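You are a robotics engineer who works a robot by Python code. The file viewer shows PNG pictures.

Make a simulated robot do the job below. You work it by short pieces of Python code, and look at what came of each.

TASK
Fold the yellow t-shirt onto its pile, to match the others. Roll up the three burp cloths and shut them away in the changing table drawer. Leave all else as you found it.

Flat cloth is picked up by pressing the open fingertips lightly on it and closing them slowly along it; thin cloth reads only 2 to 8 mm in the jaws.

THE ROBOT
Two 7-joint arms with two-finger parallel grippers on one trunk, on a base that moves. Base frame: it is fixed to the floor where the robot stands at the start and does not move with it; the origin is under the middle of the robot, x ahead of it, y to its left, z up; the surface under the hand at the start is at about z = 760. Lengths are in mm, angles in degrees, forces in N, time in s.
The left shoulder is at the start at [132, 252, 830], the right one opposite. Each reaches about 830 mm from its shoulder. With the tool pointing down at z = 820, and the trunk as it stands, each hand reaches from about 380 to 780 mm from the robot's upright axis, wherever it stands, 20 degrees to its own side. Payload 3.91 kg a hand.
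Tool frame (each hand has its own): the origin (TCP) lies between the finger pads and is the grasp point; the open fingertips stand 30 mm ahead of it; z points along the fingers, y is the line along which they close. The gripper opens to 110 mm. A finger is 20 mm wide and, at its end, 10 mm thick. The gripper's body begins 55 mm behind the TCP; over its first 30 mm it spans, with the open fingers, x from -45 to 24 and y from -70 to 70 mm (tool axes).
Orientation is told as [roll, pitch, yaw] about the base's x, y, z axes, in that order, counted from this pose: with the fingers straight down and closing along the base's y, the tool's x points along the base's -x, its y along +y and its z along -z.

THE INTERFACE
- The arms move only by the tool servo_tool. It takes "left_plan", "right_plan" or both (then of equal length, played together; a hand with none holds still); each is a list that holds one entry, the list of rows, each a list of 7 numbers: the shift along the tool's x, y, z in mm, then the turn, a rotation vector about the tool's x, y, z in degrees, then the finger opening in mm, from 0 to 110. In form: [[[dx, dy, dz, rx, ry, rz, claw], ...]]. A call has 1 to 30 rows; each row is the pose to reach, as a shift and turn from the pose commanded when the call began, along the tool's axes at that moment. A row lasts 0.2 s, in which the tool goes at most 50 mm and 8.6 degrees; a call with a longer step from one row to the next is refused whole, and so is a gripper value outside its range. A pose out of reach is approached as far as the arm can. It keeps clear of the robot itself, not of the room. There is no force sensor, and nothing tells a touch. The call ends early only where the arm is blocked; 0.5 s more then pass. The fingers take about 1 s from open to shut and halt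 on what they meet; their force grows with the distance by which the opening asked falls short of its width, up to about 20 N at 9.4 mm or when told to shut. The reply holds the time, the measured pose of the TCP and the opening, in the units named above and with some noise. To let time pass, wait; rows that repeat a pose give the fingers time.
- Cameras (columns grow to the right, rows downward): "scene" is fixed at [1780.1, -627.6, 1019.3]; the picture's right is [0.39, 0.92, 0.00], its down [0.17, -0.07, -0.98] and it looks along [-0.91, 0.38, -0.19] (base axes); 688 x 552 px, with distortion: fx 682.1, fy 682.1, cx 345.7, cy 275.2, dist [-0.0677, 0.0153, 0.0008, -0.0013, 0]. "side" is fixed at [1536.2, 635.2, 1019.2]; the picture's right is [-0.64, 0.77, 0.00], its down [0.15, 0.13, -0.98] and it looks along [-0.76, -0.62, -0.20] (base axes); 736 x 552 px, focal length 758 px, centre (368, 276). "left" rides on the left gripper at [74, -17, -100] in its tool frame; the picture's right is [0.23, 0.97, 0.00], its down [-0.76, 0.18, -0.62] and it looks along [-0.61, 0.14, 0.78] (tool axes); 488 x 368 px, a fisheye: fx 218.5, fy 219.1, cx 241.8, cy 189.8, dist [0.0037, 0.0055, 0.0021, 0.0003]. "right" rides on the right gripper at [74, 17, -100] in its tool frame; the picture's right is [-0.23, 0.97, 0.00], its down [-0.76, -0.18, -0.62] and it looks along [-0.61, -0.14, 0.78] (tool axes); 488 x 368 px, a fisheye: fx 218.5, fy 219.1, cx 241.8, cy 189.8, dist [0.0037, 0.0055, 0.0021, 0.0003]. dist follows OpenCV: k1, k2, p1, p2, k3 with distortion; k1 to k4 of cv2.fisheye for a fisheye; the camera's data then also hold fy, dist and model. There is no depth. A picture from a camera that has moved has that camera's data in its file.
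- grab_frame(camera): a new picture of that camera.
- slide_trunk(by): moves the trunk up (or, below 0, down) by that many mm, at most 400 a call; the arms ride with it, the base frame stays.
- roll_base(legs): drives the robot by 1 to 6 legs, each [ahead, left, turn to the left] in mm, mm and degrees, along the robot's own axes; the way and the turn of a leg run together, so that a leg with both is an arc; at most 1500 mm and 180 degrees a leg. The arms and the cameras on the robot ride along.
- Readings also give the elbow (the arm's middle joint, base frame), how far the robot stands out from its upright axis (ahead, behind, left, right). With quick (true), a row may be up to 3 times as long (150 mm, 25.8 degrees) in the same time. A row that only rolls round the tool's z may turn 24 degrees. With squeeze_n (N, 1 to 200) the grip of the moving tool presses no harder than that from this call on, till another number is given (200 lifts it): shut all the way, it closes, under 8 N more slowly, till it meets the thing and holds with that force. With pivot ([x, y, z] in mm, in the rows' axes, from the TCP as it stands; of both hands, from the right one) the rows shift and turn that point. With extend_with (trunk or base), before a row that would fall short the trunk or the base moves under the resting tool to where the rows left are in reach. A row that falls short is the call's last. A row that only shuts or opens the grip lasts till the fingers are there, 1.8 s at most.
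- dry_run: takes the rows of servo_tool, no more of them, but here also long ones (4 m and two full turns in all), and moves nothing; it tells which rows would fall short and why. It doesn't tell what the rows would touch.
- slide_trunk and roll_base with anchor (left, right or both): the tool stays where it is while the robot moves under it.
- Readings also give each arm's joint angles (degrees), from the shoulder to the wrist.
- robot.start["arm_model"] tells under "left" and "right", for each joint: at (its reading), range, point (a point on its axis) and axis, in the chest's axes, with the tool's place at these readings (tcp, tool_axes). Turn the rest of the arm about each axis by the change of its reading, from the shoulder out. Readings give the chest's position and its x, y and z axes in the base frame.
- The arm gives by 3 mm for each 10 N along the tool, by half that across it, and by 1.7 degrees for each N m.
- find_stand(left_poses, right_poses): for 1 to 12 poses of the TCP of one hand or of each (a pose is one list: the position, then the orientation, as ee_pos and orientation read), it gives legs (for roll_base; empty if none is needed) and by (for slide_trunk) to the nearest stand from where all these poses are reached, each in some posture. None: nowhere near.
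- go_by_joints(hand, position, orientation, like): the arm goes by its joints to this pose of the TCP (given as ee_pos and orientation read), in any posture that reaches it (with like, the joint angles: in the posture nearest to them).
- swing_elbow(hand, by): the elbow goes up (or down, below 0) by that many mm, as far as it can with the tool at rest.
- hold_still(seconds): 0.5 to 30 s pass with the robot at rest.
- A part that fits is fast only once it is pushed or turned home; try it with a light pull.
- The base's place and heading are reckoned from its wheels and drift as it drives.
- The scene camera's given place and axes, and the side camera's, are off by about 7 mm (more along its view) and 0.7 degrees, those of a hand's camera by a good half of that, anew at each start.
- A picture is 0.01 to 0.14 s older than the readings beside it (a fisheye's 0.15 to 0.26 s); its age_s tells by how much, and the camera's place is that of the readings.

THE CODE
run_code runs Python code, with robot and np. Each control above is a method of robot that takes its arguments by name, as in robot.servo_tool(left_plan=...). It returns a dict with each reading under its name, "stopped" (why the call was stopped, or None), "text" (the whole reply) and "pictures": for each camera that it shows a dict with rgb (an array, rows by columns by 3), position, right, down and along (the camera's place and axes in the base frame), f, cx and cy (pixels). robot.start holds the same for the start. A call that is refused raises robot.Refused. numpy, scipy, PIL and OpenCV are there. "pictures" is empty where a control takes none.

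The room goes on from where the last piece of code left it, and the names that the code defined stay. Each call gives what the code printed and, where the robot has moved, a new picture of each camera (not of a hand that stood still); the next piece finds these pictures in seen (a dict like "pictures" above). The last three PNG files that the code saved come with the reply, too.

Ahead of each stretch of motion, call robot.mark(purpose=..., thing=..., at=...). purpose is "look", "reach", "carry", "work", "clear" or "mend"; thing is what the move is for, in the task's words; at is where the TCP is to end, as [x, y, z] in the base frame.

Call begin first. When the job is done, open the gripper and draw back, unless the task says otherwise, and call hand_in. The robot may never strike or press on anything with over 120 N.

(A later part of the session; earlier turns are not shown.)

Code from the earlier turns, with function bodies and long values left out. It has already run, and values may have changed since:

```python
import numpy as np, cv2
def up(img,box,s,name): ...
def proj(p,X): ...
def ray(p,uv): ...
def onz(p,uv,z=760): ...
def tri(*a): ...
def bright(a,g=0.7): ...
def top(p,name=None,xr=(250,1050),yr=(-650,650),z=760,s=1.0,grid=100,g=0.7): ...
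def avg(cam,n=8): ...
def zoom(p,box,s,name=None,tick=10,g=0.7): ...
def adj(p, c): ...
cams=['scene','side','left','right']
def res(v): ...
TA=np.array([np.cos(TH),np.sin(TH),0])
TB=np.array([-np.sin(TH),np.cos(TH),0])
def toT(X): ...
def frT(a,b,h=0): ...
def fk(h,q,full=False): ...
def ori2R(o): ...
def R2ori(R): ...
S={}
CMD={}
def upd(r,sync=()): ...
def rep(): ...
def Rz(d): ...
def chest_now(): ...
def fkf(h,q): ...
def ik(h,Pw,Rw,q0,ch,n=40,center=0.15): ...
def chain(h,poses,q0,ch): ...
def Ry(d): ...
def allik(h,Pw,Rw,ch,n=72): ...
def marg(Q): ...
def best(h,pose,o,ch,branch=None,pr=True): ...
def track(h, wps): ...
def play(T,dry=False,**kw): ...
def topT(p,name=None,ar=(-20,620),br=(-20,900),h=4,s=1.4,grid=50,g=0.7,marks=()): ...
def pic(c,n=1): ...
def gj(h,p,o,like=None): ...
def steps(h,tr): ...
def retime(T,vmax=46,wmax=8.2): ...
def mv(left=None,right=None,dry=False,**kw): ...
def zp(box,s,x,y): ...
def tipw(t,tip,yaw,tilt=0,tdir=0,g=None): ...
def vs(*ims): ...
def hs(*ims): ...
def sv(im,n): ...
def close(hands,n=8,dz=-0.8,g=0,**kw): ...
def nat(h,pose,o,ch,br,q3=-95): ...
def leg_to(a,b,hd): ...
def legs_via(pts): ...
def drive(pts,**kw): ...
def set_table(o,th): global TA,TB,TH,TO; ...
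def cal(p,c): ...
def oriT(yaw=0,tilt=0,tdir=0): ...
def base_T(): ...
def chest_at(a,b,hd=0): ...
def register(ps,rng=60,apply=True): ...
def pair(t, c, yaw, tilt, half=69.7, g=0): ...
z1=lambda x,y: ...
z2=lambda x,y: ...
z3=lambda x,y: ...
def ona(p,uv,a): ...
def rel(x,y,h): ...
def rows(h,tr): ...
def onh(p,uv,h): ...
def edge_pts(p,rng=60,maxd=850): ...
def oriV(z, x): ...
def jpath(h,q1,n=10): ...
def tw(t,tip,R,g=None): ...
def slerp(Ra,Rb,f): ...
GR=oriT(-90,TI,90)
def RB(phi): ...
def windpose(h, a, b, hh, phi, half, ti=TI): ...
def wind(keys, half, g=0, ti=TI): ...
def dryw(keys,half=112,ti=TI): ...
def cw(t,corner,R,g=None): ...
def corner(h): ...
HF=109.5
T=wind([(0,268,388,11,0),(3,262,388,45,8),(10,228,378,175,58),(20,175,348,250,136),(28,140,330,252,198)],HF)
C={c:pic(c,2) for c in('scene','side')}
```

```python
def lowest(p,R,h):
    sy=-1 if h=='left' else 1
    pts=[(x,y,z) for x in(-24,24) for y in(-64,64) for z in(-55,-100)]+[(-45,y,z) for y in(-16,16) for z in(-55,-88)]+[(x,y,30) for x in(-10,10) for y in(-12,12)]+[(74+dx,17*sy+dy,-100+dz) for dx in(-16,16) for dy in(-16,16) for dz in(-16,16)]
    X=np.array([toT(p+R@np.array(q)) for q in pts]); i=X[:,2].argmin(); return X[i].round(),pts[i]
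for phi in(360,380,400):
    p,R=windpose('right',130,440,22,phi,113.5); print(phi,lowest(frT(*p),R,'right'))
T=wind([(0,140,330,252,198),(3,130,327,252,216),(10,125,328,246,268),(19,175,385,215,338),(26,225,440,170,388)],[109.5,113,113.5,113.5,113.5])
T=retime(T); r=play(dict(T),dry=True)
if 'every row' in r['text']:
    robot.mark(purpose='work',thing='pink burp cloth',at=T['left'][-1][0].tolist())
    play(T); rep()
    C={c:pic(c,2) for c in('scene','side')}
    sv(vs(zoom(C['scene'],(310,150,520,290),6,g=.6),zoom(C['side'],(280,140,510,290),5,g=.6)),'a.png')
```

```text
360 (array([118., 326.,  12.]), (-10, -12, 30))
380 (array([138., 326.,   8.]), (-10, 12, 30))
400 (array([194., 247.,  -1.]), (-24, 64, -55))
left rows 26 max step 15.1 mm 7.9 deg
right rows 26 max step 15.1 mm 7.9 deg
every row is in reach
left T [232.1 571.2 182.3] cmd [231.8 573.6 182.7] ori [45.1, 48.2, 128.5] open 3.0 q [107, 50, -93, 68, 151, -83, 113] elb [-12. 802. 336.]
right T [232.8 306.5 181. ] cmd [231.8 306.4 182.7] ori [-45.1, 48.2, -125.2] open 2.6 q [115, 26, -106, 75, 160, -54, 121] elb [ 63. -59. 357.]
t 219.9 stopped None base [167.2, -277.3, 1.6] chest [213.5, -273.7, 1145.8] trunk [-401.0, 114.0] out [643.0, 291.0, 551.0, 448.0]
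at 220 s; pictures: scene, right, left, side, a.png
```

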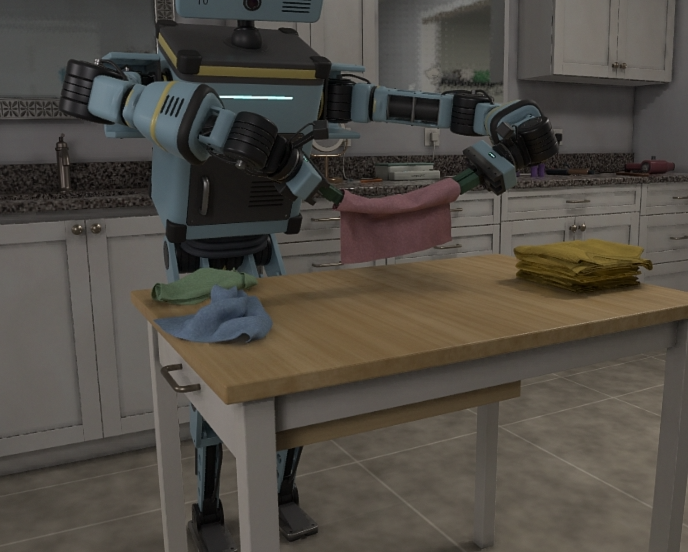

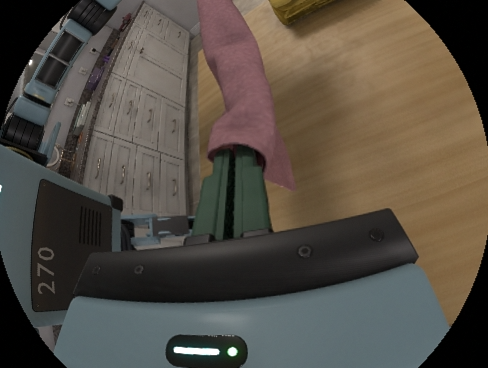

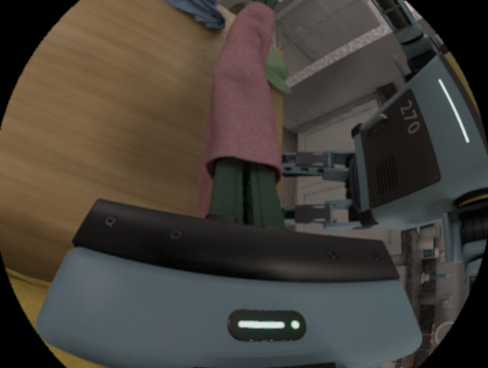

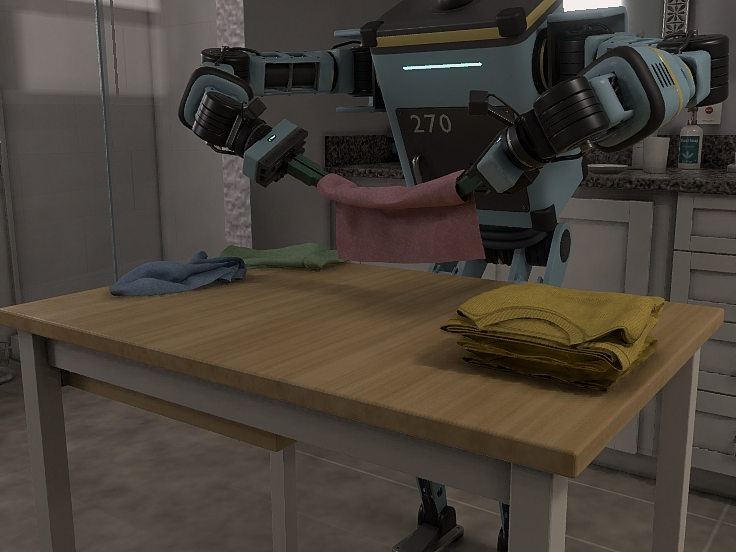

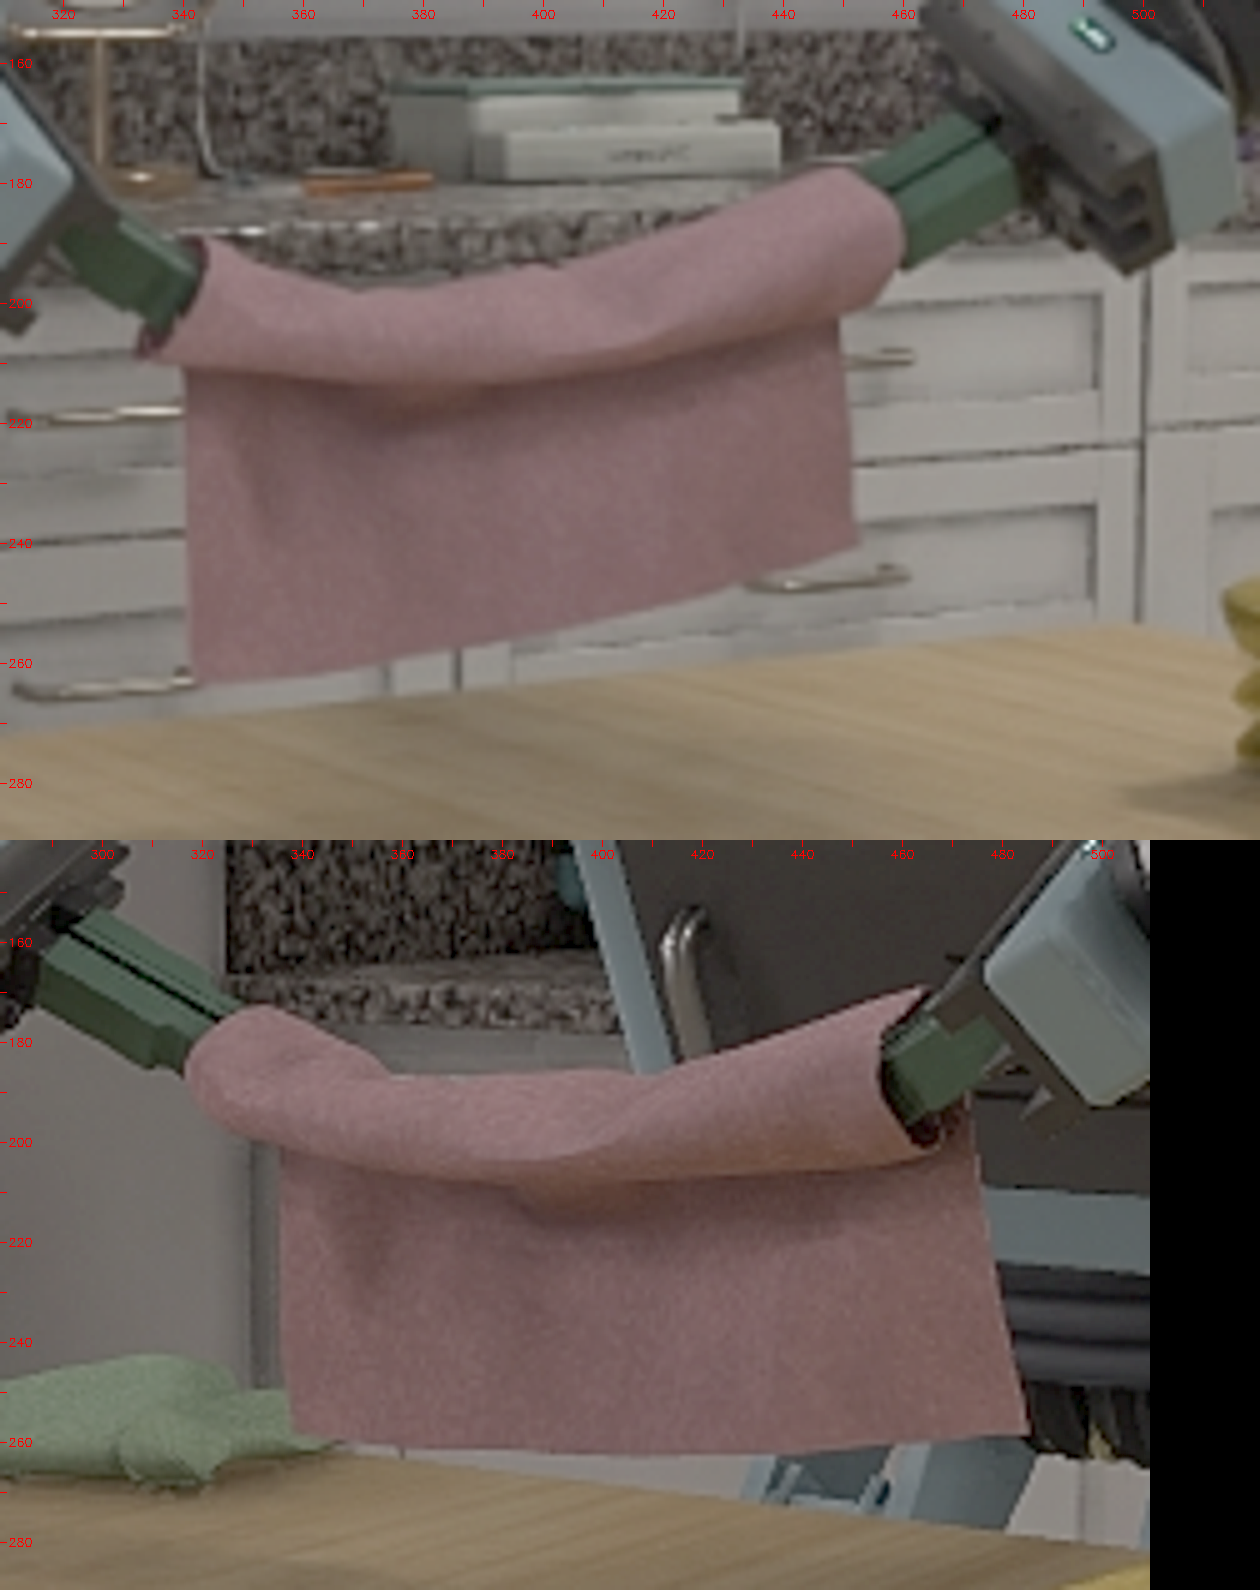

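```python
T=wind([(0,225,440,170,388),(4,232,442,128,388),(9,180,445,84,388),(16,112,448,27,386)],113.5)
T=retime(T); r=play(dict(T),dry=True)
if 'every row' in r['text']:
    robot.mark(purpose='work',thing='pink burp cloth',at=T['left'][-1][0].tolist())
    play(T); rep()
    C={c:pic(c,2) for c in('scene','side')}
    sv(vs(zoom(C['scene'],(290,230,480,310),7,g=.6),zoom(C['side'],(320,235,530,320),6,g=.6)),'a.png')
```

```text
left rows 16 max step 16.1 mm 0.4 deg
right rows 16 max step 16.1 mm 0.4 deg
every row is in reach
left T [120.3 581.1  40.2] cmd [118.3 581.6  39.9] ori [42.4, 49.6, 126.5] open 3.0 q [84, 61, -87, 85, 143, -67, 101] elb [-89. 842. 276.]
right T [118.1 313.7  40.6] cmd [118.3 314.4  39.9] ori [-42.3, 49.3, -123.3] open 2.6 q [89, 33, -95, 92, 132, -39, 126] elb [ 13. -92. 242.]
t 225.5 stopped None base [167.2, -277.3, 1.6] chest [213.1, -274.2, 1147.4] trunk [-401.0, 114.0] out [527.0, 290.0, 592.0, 478.0]
at 225 s; pictures: scene, right, left, side, a.png
```

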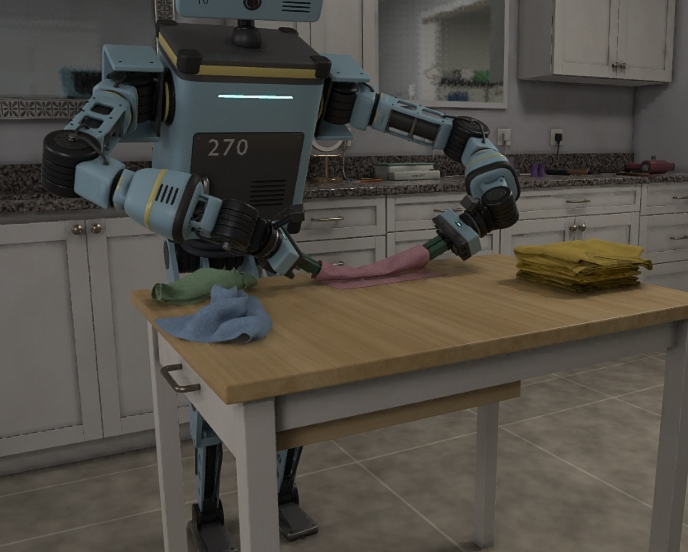

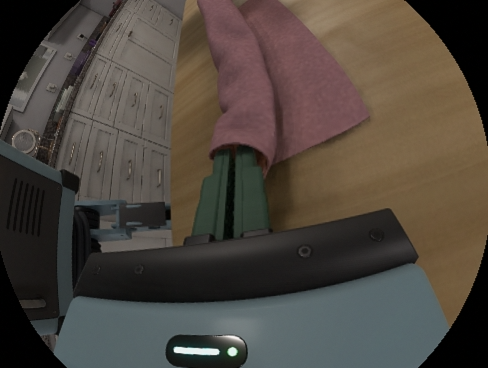

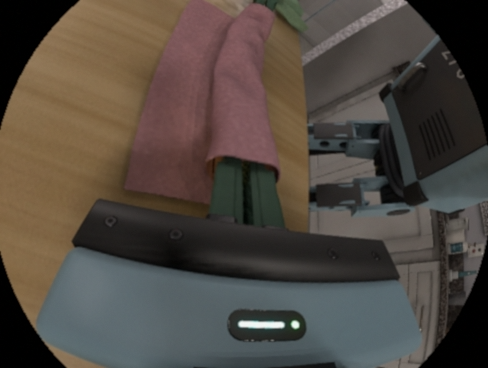

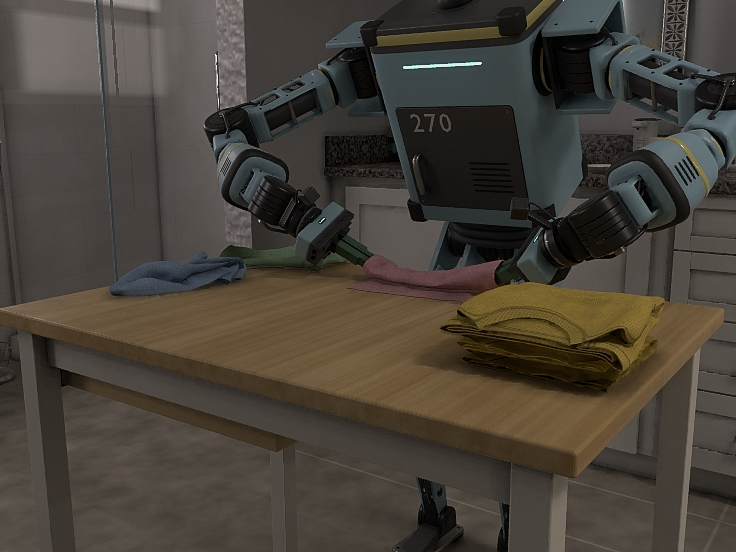

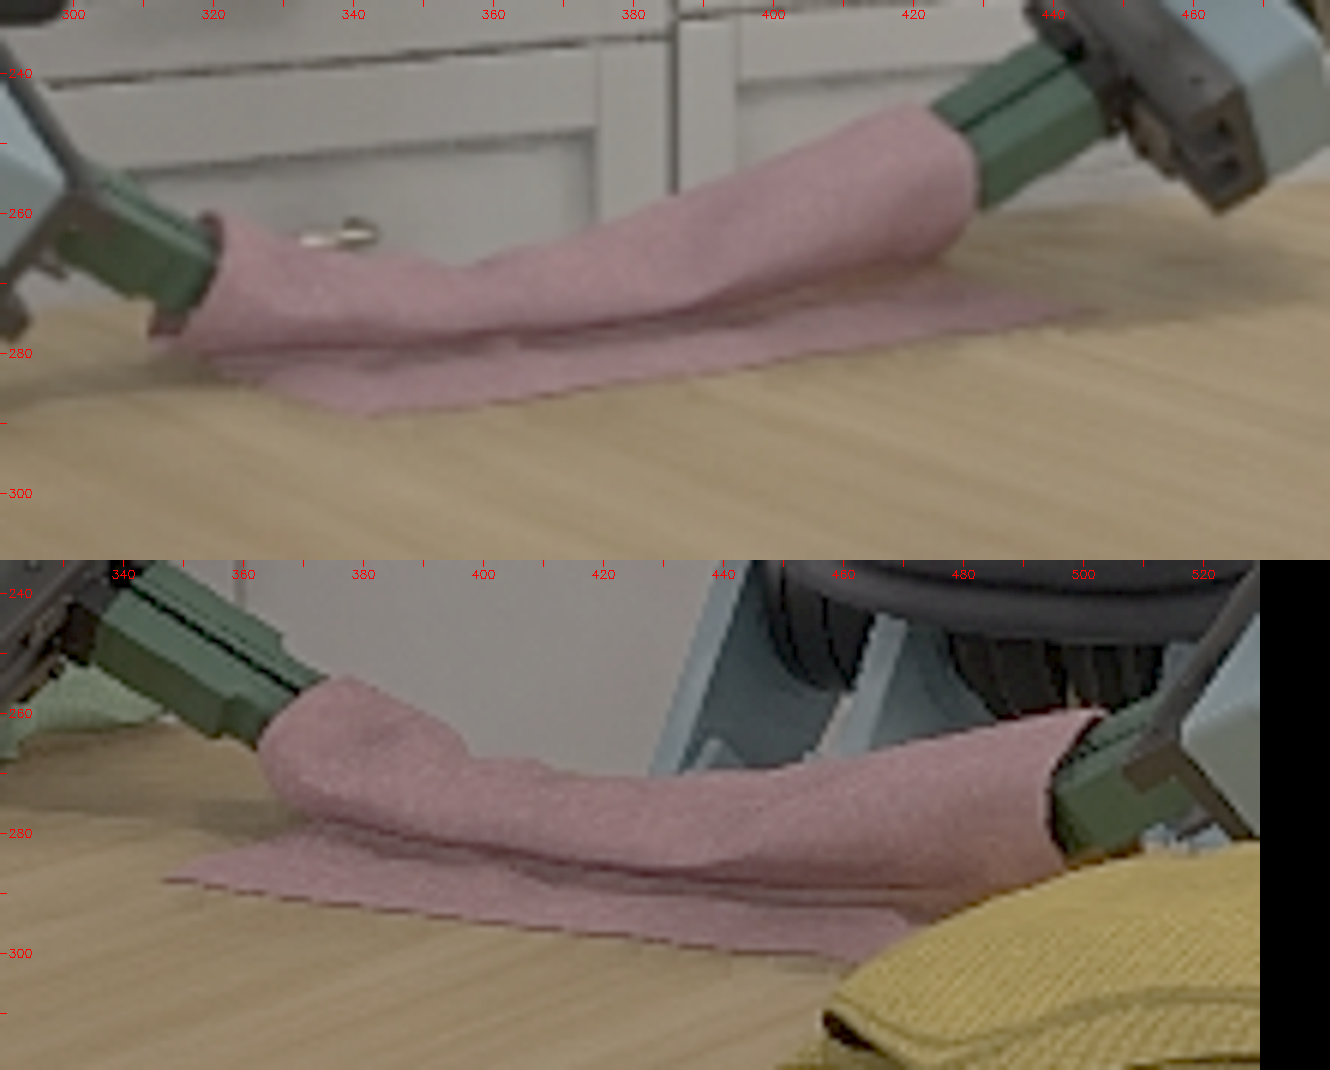

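```python
def tpos(h): return toT(CMD[h][0])
def tax(h,i): return np.stack([TA,TB,[0,0,1]],1).T@CMD[h][1][:,i]
robot.mark(purpose='clear',thing='pink burp cloth',at=frT(*(tpos('left')+[15,62,18])).tolist())
mv([(2,tpos('left')+[0,0,-3],None,8),(5,tpos('left')+[5,22,3],None,8),(10,tpos('left')+[14,62,20],None,8)],[(2,tpos('right')+[0,0,-3],None,8),(5,tpos('right')+[3,-14,1],None,8),(10,tpos('right')+[11,-45,20],None,8)]); rep()
C={c:pic(c,2) for c in('scene','side')}
sv(vs(zoom(C['scene'],(290,230,480,310),7,g=.6),zoom(C['side'],(320,235,530,320),6,g=.6)),'a.png')
ch=chest_now(); PM=oriT(180,68,0)
for h,b in(('left',520),('right',375)):
    for tip in((105,b,40),(240,b,8),(330,b,8)):
        print(h,best(h,tw(0,tip,PM)[1],PM,ch,('w+','w-'),pr=False),nat(h,tw(0,tip,PM)[1],PM,ch,'-'))
```

```text
left T [133.8 643.4  59.9] cmd [132.3 643.6  59.9] ori [42.3, 49.6, 126.5] open 7.8 q [85, 63, -85, 77, 144, -78, 97] elb [-96. 849. 289.]
right T [130.2 268.5  60. ] cmd [129.3 269.4  59.9] ori [-42.3, 49.4, -123.3] open 8.0 q [91, 39, -94, 94, 135, -44, 123] elb [  -2. -125.  256.]
t 227.9 stopped None base [167.2, -277.3, 1.6] chest [213.0, -274.3, 1147.6] trunk [-401.0, 114.0] out [542.0, 290.0, 599.0, 508.0]
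left [('w+', 9, [-4, 9, -15, 135, 154, 40, 28], [-390, 614, 79]), ('w-', 9, [-5, 5, -13, 135, -23, -38, -159], [-396, 591, 80])] ([61, 54, -94, 135, -37, -85, -83], 8)
left [('w+', 13, [40, 37, -50, 112, 151, 56, 73], [-166, 752, 113]), ('w-', 32, [24, 18, -24, 112, -24, -44, -137], [-237, 661, 58])] ([75, 46, -94, 112, -25, -69, -77], 32)
left [('w+', 6, [50, 30, -47, 95, 158, 47, 67], [-113, 714, 111]), ('w-', 49, [47, 27, -42, 95, -22, -46, -118], [-122, 702, 100])] ([83, 39, -95, 95, -18, -58, -76], 48)
right [('w+', 25, [43, 3, -78, 107, 131, 90, 72], [-147, 77, 61]), ('w-', 25, [43, 3, -78, 107, -49, -90, -108], [-147, 77, 61])] ([63, 4, -95, 107, -33, -103, -93], 11)
right [('w+', 23, [55, 0, -70, 85, 141, 73, 77], [-82, 90, 91]), ('w-', 26, [71, 3, -90, 85, -24, -83, -87], [-16, 75, 140])] ([75, 3, -94, 85, -20, -84, -83], 26)
right [('w+', 18, [64, -5, -65, 67, 146, 62, 79], [-41, 117, 123]), ('w-', 22, [79, -1, -90, 67, -17, -69, -84], [14, 101, 177])] ([82, -1, -94, 67, -14, -70, -81], 21)
at 228 s; pictures: scene, right, left, side, a.png
```

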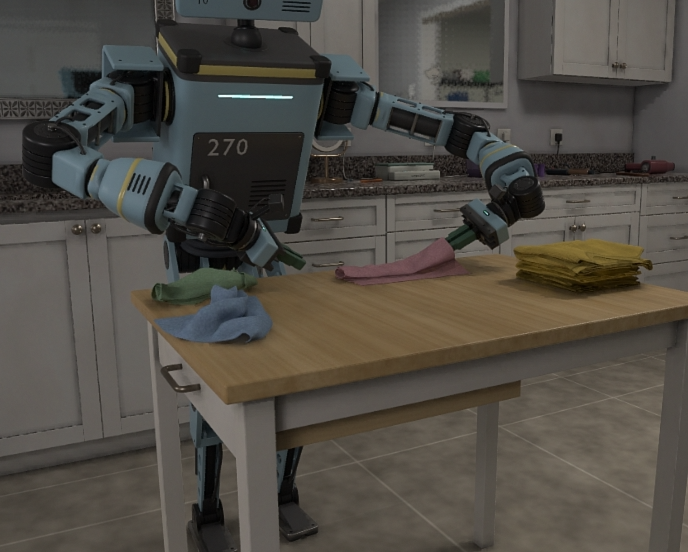

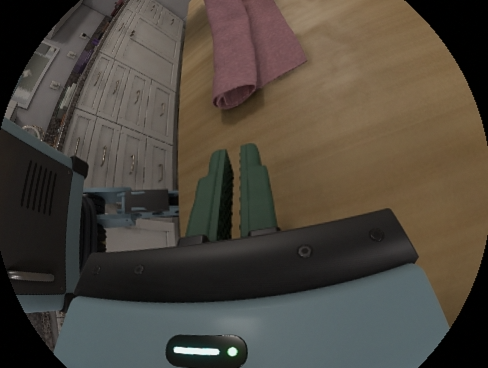

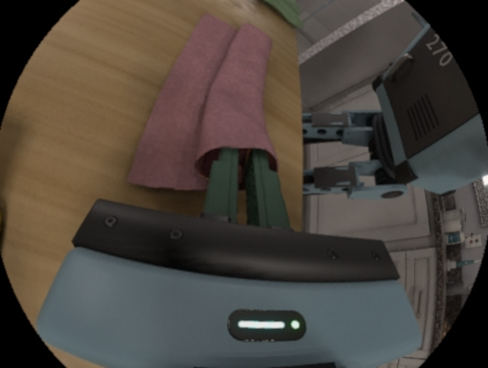

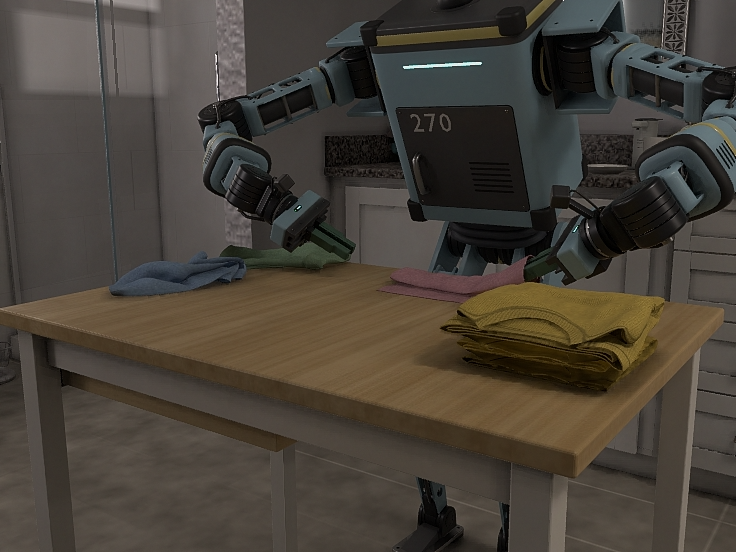

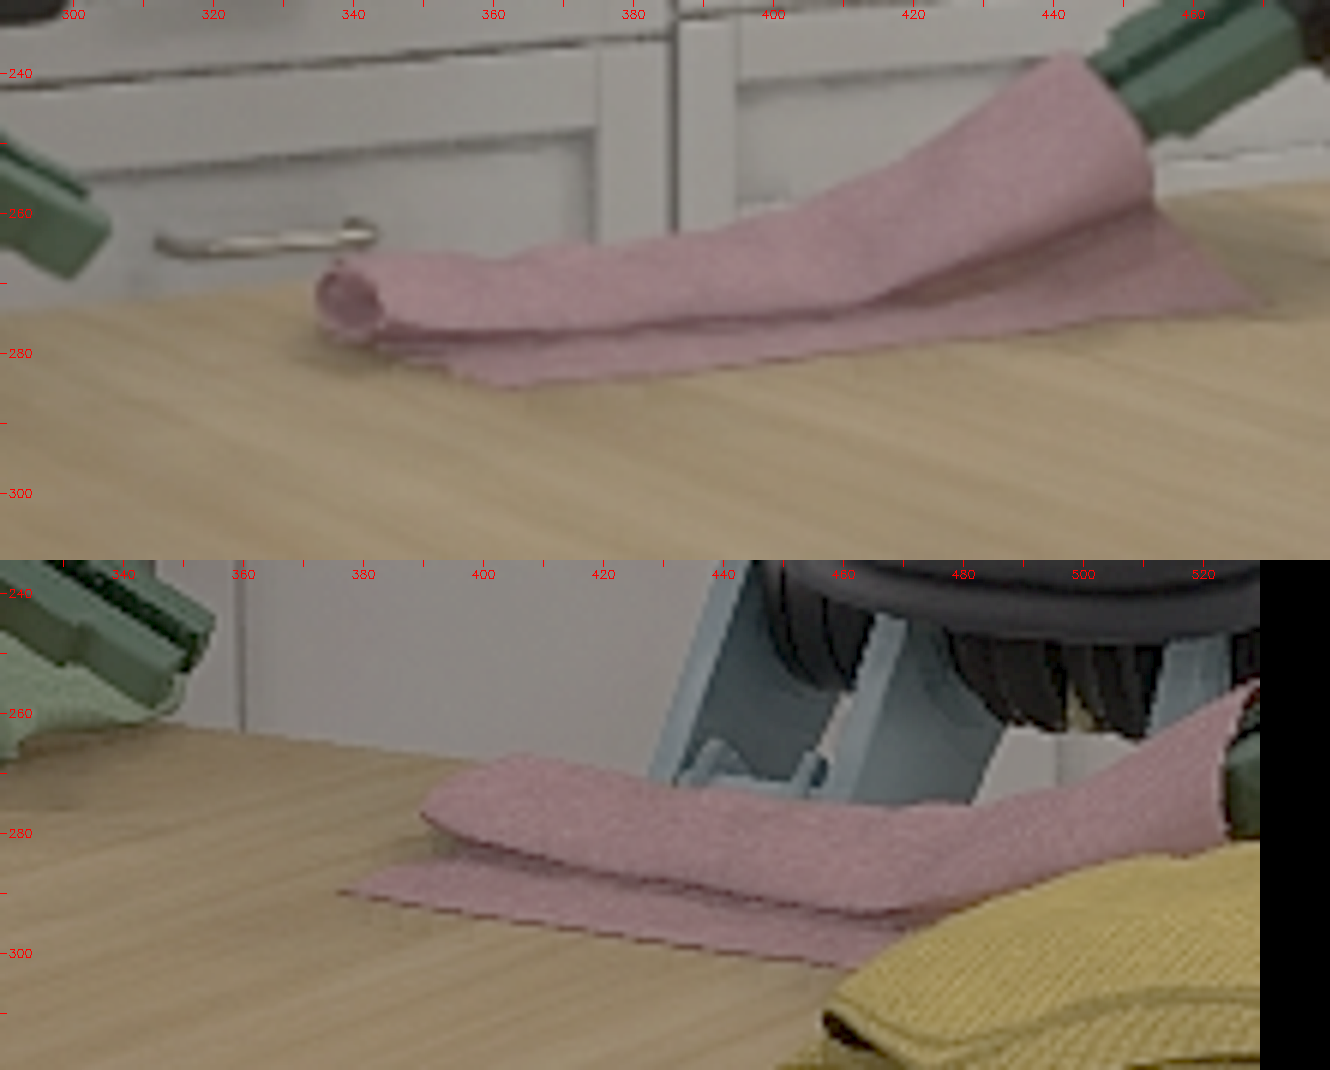

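```python
C={c:pic(c,1) for c in('left','right')}
kw=dict(ar=(40,280),br=(300,700),h=2,s=1.9)
sv(hs(topT(C['left'],**kw),topT(C['right'],**kw)),'a.png')
print(onh(C['right'],(307,61),2),onh(C['right'],(256,88),2),onh(C['left'],(127,183),2),corner('right'))
```

```text
[186.5 394.9   2. ] [125.5 395.7   2. ] [190.6 648.9   2. ] [119.6 288.5  38. ]
at 228 s; pictures: a.png
```

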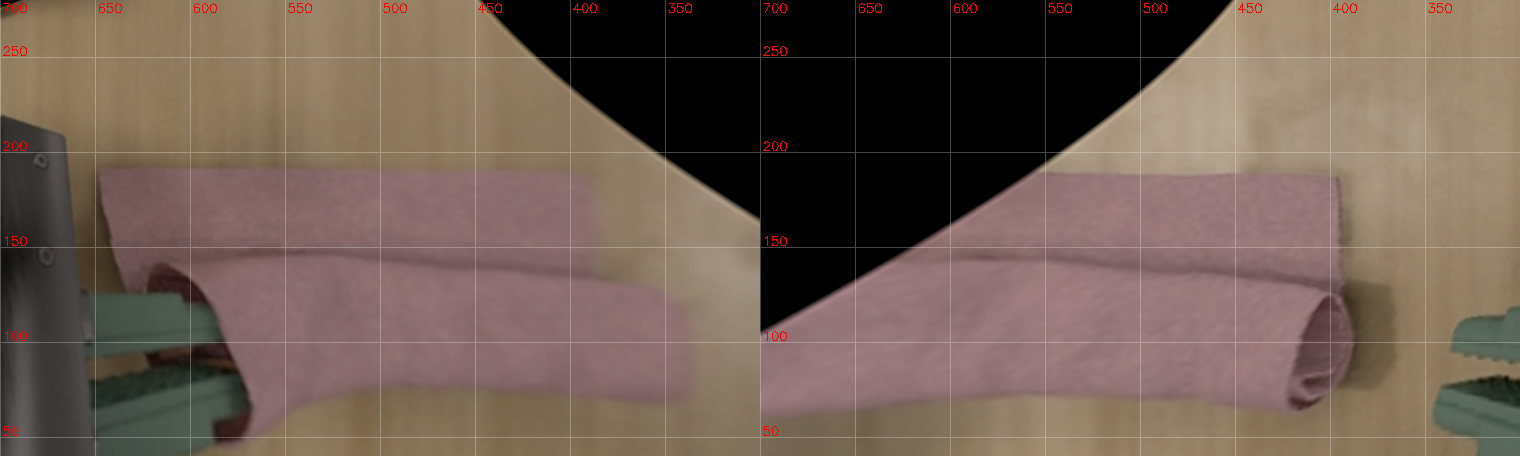

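```python
robot.mark(purpose='mend',thing='pink burp cloth',at=frT(*cw(0,(164,413,0),GR)[1]).tolist())
pl=tpos('left')
mv([(11,pl+[-2,0,-14],None,9)],[cw(7,(164,400,24),GR,8),cw(11,(164,413,0),GR,8)])
robot.mark(purpose='clear',thing='pink burp cloth',at=frT(*(pl+[8,50,0])).tolist())
mv(left=[(4,pl+[2,22,-12],None,9),(8,pl+[8,50,0],None,9)]); rep()
C={c:pic(c,2) for c in('scene','left')}
sv(vs(zoom(C['scene'],(310,230,500,310),7,g=.6),zoom(C['left'],(130,20,330,200),4,g=.6)),'a.png')
```

```text
left T [142.2 693.8  62.5] cmd [140.3 693.6  59.9] ori [42.3, 49.6, 126.5] open 7.9 q [86, 62, -85, 66, 146, -86, 92] elb [-91. 847. 288.]
right T [163.7 392.6  28. ] cmd [164.  392.9  24.4] ori [0.4, 57.8, -88.1] open 7.9 q [92, 21, -99, 85, 117, -22, 121] elb [ 40. -29. 241.]
t 232.4 stopped None base [167.2, -277.3, 1.6] chest [213.1, -275.6, 1148.4] trunk [-401.0, 114.0] out [552.0, 290.0, 624.0, 414.0]
at 232 s; pictures: scene, right, left, side, a.png
```

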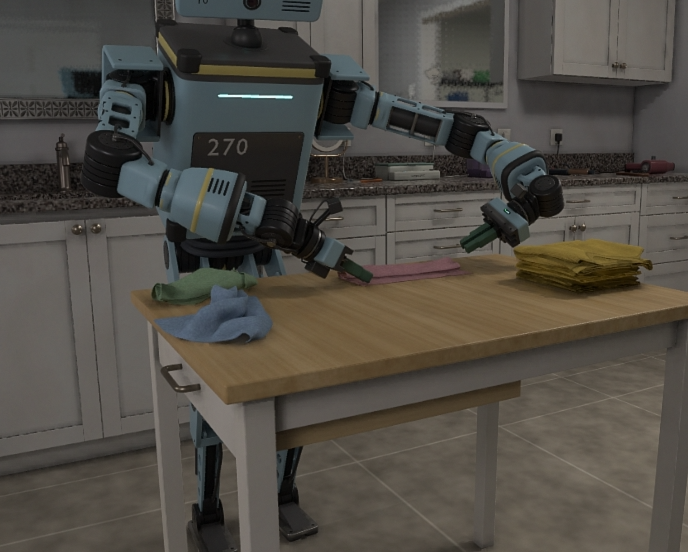

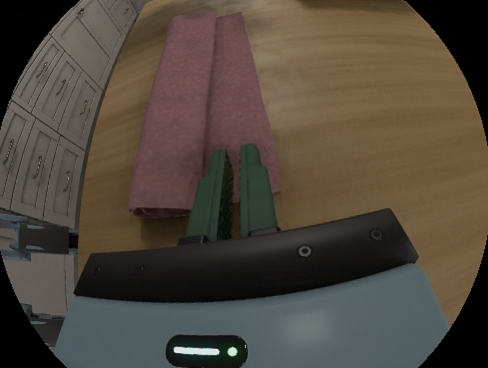

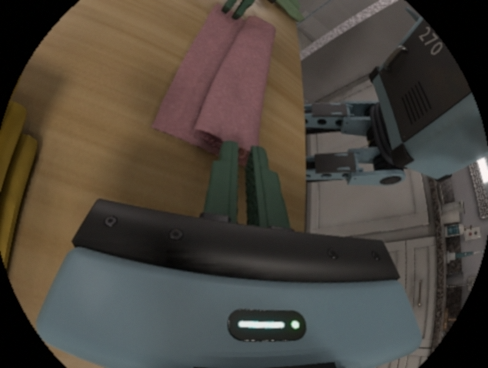

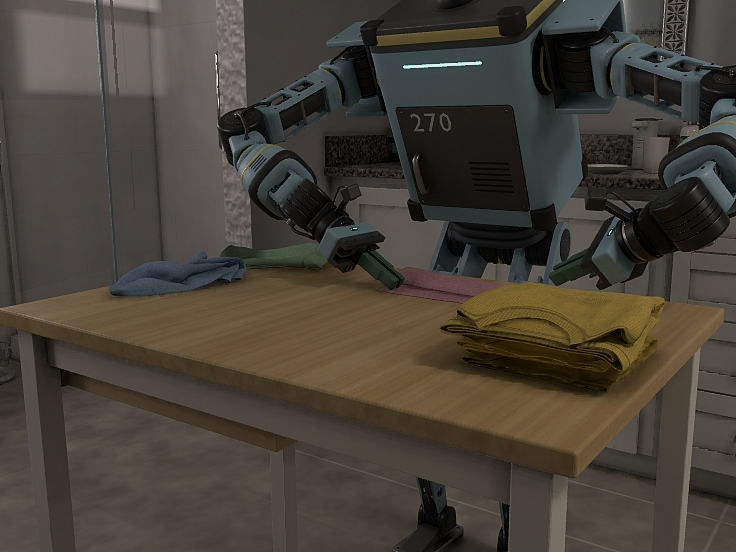

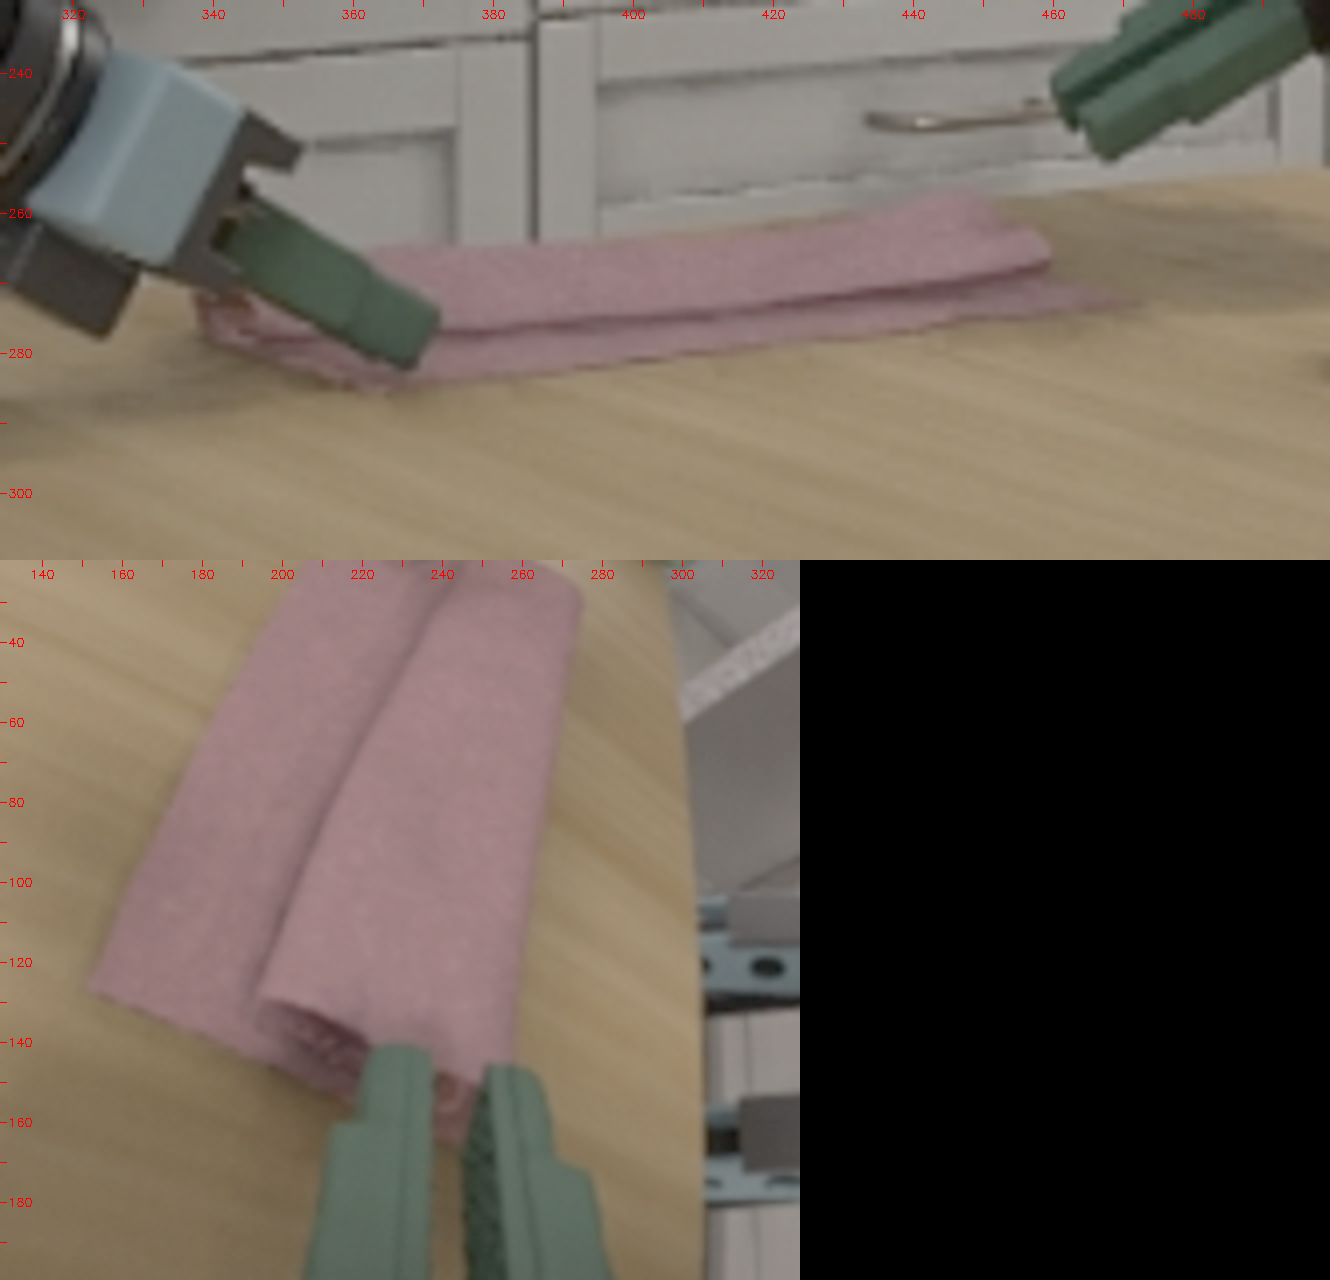

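```python
robot.mark(purpose='reach',thing='pink burp cloth',at=frT(*cw(0,(100,518,14),PM)[1]).tolist())
RLm=slerp(CMD['left'][1],PM,0.45)
Lw=[cw(8,(125,600,75),RLm,60),cw(16,(108,519,48),PM,100)]
Rw=[cw(3,(162,405,16),GR,8),cw(9,(125,340,55),GR,30)]
r=mv(Lw,Rw,dry=True)
if 'every row' in r['text']:
    mv(Lw,Rw); rep()
    C={c:pic(c,2) for c in cams}
    sv(vs(hs(zoom(C['right'],(170,70,290,150),7,g=.6),zoom(C['scene'],(325,250,385,295),10,g=.6)),topT(C['left'],ar=(40,280),br=(340,700),h=10,s=2.5)),'a.png')
```

```text
left rows 16 max step 16.9 mm 7.7 deg
right rows 16 max step 18.2 mm 0.0 deg
left hand would fall short: row 15, 16 (row 15: the arm would meet the robot's body; short by 10.0 mm and 5.0 degrees; another posture of the arm reaches the last pose; with extend_with the robot looks for a place from which the rows are in reach)
at 232 s; pictures: scene, side
```

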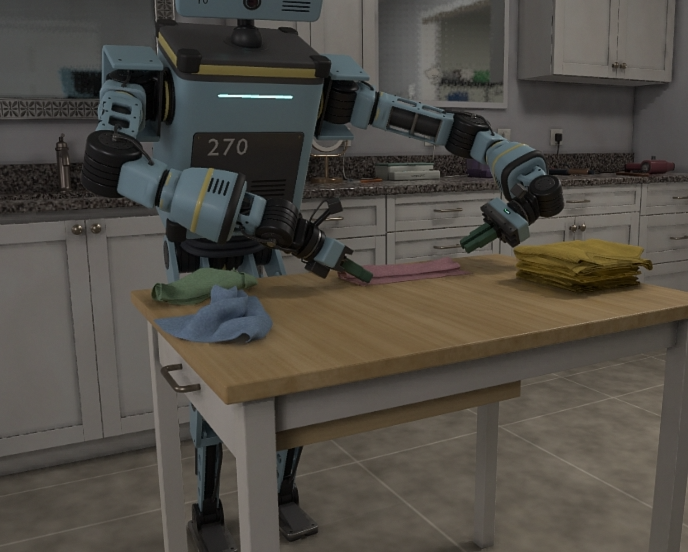

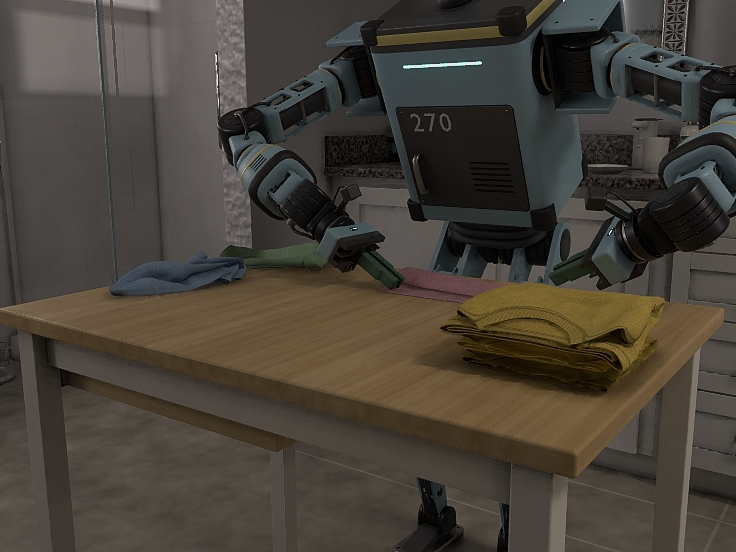

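```python
PM0=oriT(180,46,0)
RLm=slerp(CMD['left'][1],PM0,0.5)
Lw=[cw(7,(122,595,72),RLm,60),cw(14,(98,519,42),PM0,100)]
L2=[cw(18,(97,519,12),PM0,100),cw(26,(167,519,12),oriT(180,62,0),100),cw(35,(250,519,4),PM,100)]
r=mv(Lw+L2,Rw,dry=True)
if 'every row' in r['text']:
    mv(Lw,Rw); rep()
    C={c:pic(c,2) for c in cams}
    sv(vs(hs(zoom(C['right'],(170,70,290,150),7,g=.6),zoom(C['scene'],(325,250,385,295),10,g=.6)),topT(C['left'],ar=(40,280),br=(340,700),h=10,s=2.5)),'a.png')
```

```text
left rows 36 max step 17.6 mm 8.0 deg
right rows 36 max step 17.4 mm 0.0 deg
left hand would fall short: row 11, 12, 13, 14, 15, 16, 17, 18, 19, 20, 21, 22, 23, 24, 25, 26, 27, 28, 29, 30 (row 11: the arm would meet the robot's body; short by 7.0 mm and 3.0 degrees; another posture of the arm reaches the last pose; with extend_with the robot looks for a place from which the rows are in reach)
at 232 s; pictures: scene, side
```

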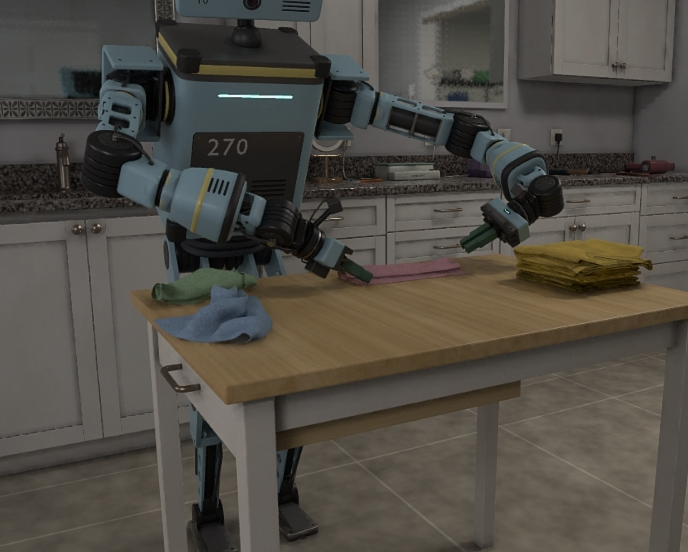

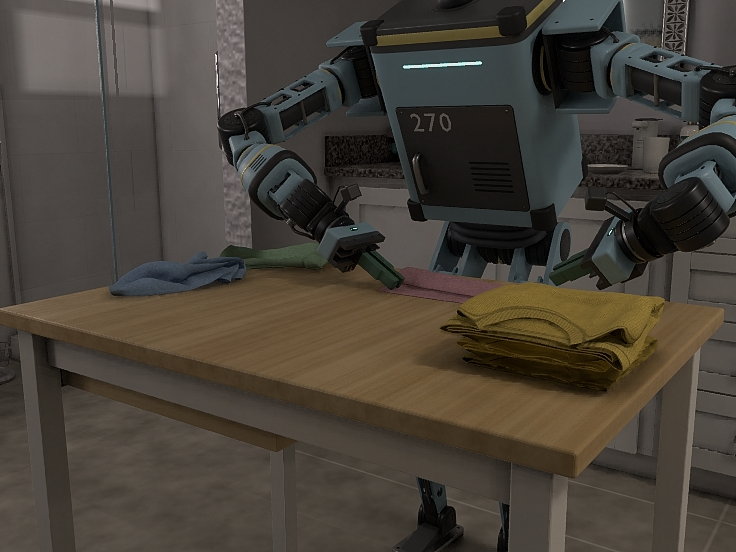

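```python
PM0=oriT(180,55,0); ch=chest_now()
tgt=cw(0,(105,519,110),PM0)[1]
q1=nat('left',tgt,PM0,ch,'-',-85)[0]; print(S['left_joint angles'],q1); jpath('left',q1,10)
```

```text
[86.0, 62.2, -85.0, 66.4, 145.5, -86.1, 92.2] [74, 56, -84, 149, -3, -93, -93]
  tip [136. 668.  48.] wrist [186. 855. 154.]
  tip [ 91. 656.  13.] wrist [182. 805. 146.]
  tip [ 57. 656. -15.] wrist [172. 756. 142.]
  tip [ 37. 661. -36.] wrist [156. 710. 142.]
  tip [ 34. 665. -49.] wrist [135. 666. 147.]
  tip [ 43. 662. -53.] wrist [108. 627. 155.]
  tip [ 61. 649. -45.] wrist [ 77. 592. 166.]
  tip [ 83. 626. -26.] wrist [ 43. 564. 182.]
  tip [102. 593.   9.] wrist [  7. 542. 200.]
  tip [113. 555.  57.] wrist [-31. 526. 222.]
  tip [112. 519. 120.] wrist [-69. 518. 245.]
at 232 s; pictures: none, as the robot has not moved
```

```python
robot.mark(purpose='clear',thing='pink burp cloth',at=frT(160,680,185).tolist())
mv([(9,(165,670,190),None,100)],[cw(3,(162,405,16),GR,8),cw(9,(125,330,70),GR,30)])
CE=pic('right',2); zoom(CE,(180,70,300,150),8,'a.png',g=.6)
PM0=oriT(180,50,0); tgt=cw(0,(112,519,100),PM0)[1]
q1=nat('left',tgt,PM0,chest_now(),'-',-90)[0]; print(S['left_joint angles'],q1); jpath('left',q1,5)
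robot.mark(purpose='reach',thing='pink burp cloth',at=frT(*cw(0,(98,519,12),PM0)[1]).tolist())
try:
    gj('left',tgt,PM0,q1)
except robot.Refused as e: print('refused',e)
rep()
```

```text
[99.4, 66.0, -81.8, 77.1, 145.7, -89.4, 109.9] [84, 56, -91, 147, 7, -91, -90]
  tip [160. 644. 177.] wrist [211. 830. 284.]
  tip [102. 638.  82.] wrist [194. 740. 254.]
  tip [ 79. 650.  26.] wrist [153. 659. 233.]
  tip [ 92. 641.   9.] wrist [ 94. 592. 224.]
  tip [114. 592.  35.] wrist [ 23. 544. 229.]
  tip [115. 518. 105.] wrist [-52. 518. 248.]
refused it found no way there; nothing moved
left T [167.6 670.2 190.4] cmd [165. 670. 190.] ori [42.2, 49.4, 126.2] open 99.6 q [99, 66, -82, 77, 146, -89, 110] elb [-90. 862. 335.]
right T [125.2 308.7  93.8] cmd [125.  309.9  94.4] ori [0.0, 57.7, -88.4] open 29.9 q [103, 38, -105, 108, 114, -20, 130] elb [  19. -120.  303.]
t 234.6 stopped None base [167.2, -277.3, 1.6] chest [213.5, -275.5, 1147.3] trunk [-401.0, 114.0] out [572.0, 291.0, 615.0, 506.0]
at 235 s; pictures: scene, right, left, side, a.png
```

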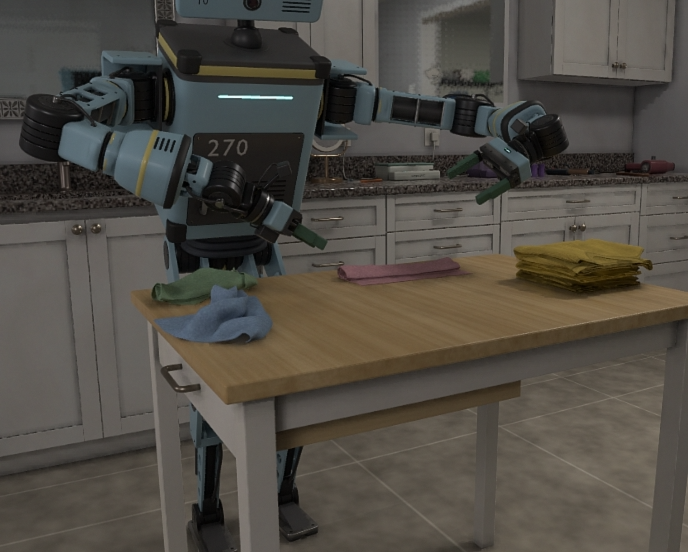

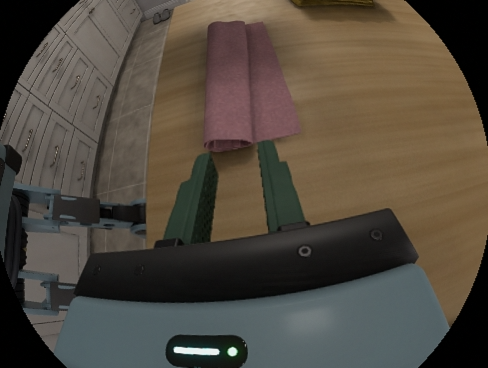

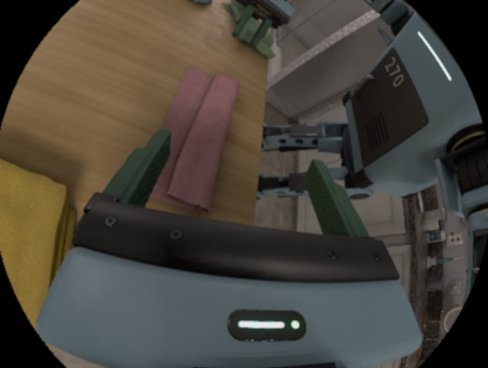

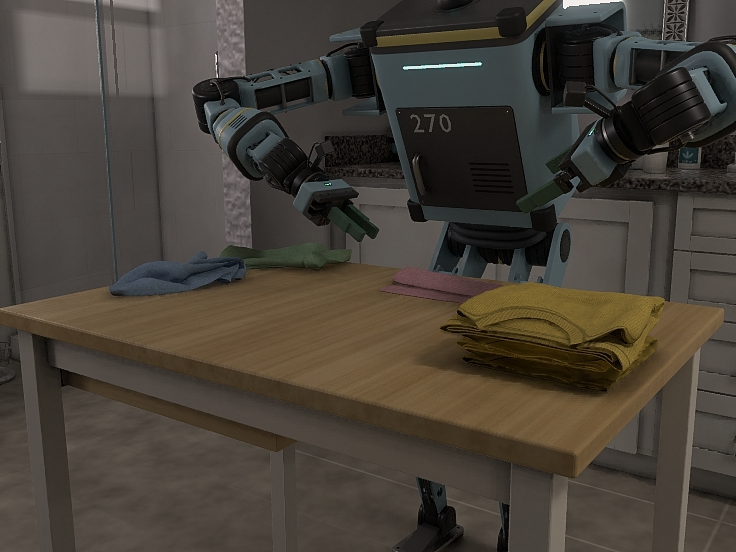

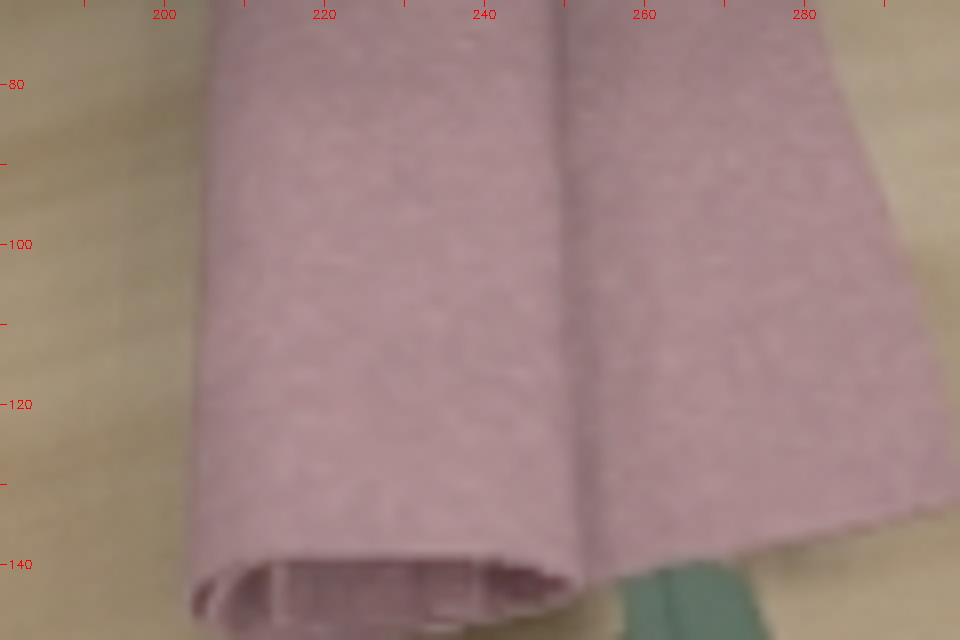

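```python
A={c:pic(c,3) for c in ['scene','side','left','right']}
sv(hs(zoom(A['left'],(0,0,488,368),1.6,tick=50),zoom(A['right'],(0,0,488,368),1.6,tick=50)),'a.png')
zoom(A['scene'],(0,0,688,552),1.7,'b.png',tick=50)
zoom(A['side'],(0,0,736,552),1.7,'c.png',tick=50)
rep()
```

```text
Traceback (most recent call last):
  File "code90", line 2, in <module>
    sv(hs(zoom(A['left'],(0,0,488,368),1.6,tick=50),zoom(A['right'],(0,0,488,368),1.6,tick=50)),'a.png')
          ~~~~^^^^^^^^^^^^^^^^^^^^^^^^^^^^^^^^^^^^^
  File "code4", line 11, in zoom
    im=Image.fromarray(img).crop(box); im=im.resize((im.width*s,im.height*s),Image.BICUBIC)
                                          ~~~~~~~~~^^^^^^^^^^^^^^^^^^^^^^^^^^^^^^^^^^^^^^^^
TypeError: 'float' object cannot be interpreted as an integer
at 235 s; pictures: none, as the robot has not moved
```

```python
sv(hs(zoom(A['left'],(0,0,488,368),2,tick=50),zoom(A['right'],(0,0,488,368),2,tick=50)),'a.png')
zoom(A['scene'],(0,0,688,552),2,'b.png',tick=50)
zoom(A['side'],(0,0,736,552),2,'c.png',tick=50)
rep()
```

```text
left T [167.6 670.2 190.4] cmd [165. 670. 190.] ori [42.2, 49.4, 126.2] open 99.6 q [99, 66, -82, 77, 146, -89, 110] elb [-90. 862. 335.]
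right T [125.2 308.7  93.8] cmd [125.  309.9  94.4] ori [0.0, 57.7, -88.4] open 29.9 q [103, 38, -105, 108, 114, -20, 130] elb [  19. -120.  303.]
t 234.6 stopped None base [167.2, -277.3, 1.6] chest [213.5, -275.5, 1147.3] trunk [-401.0, 114.0] out [572.0, 291.0, 615.0, 506.0]
at 235 s; pictures: a.png, b.png, c.png
```

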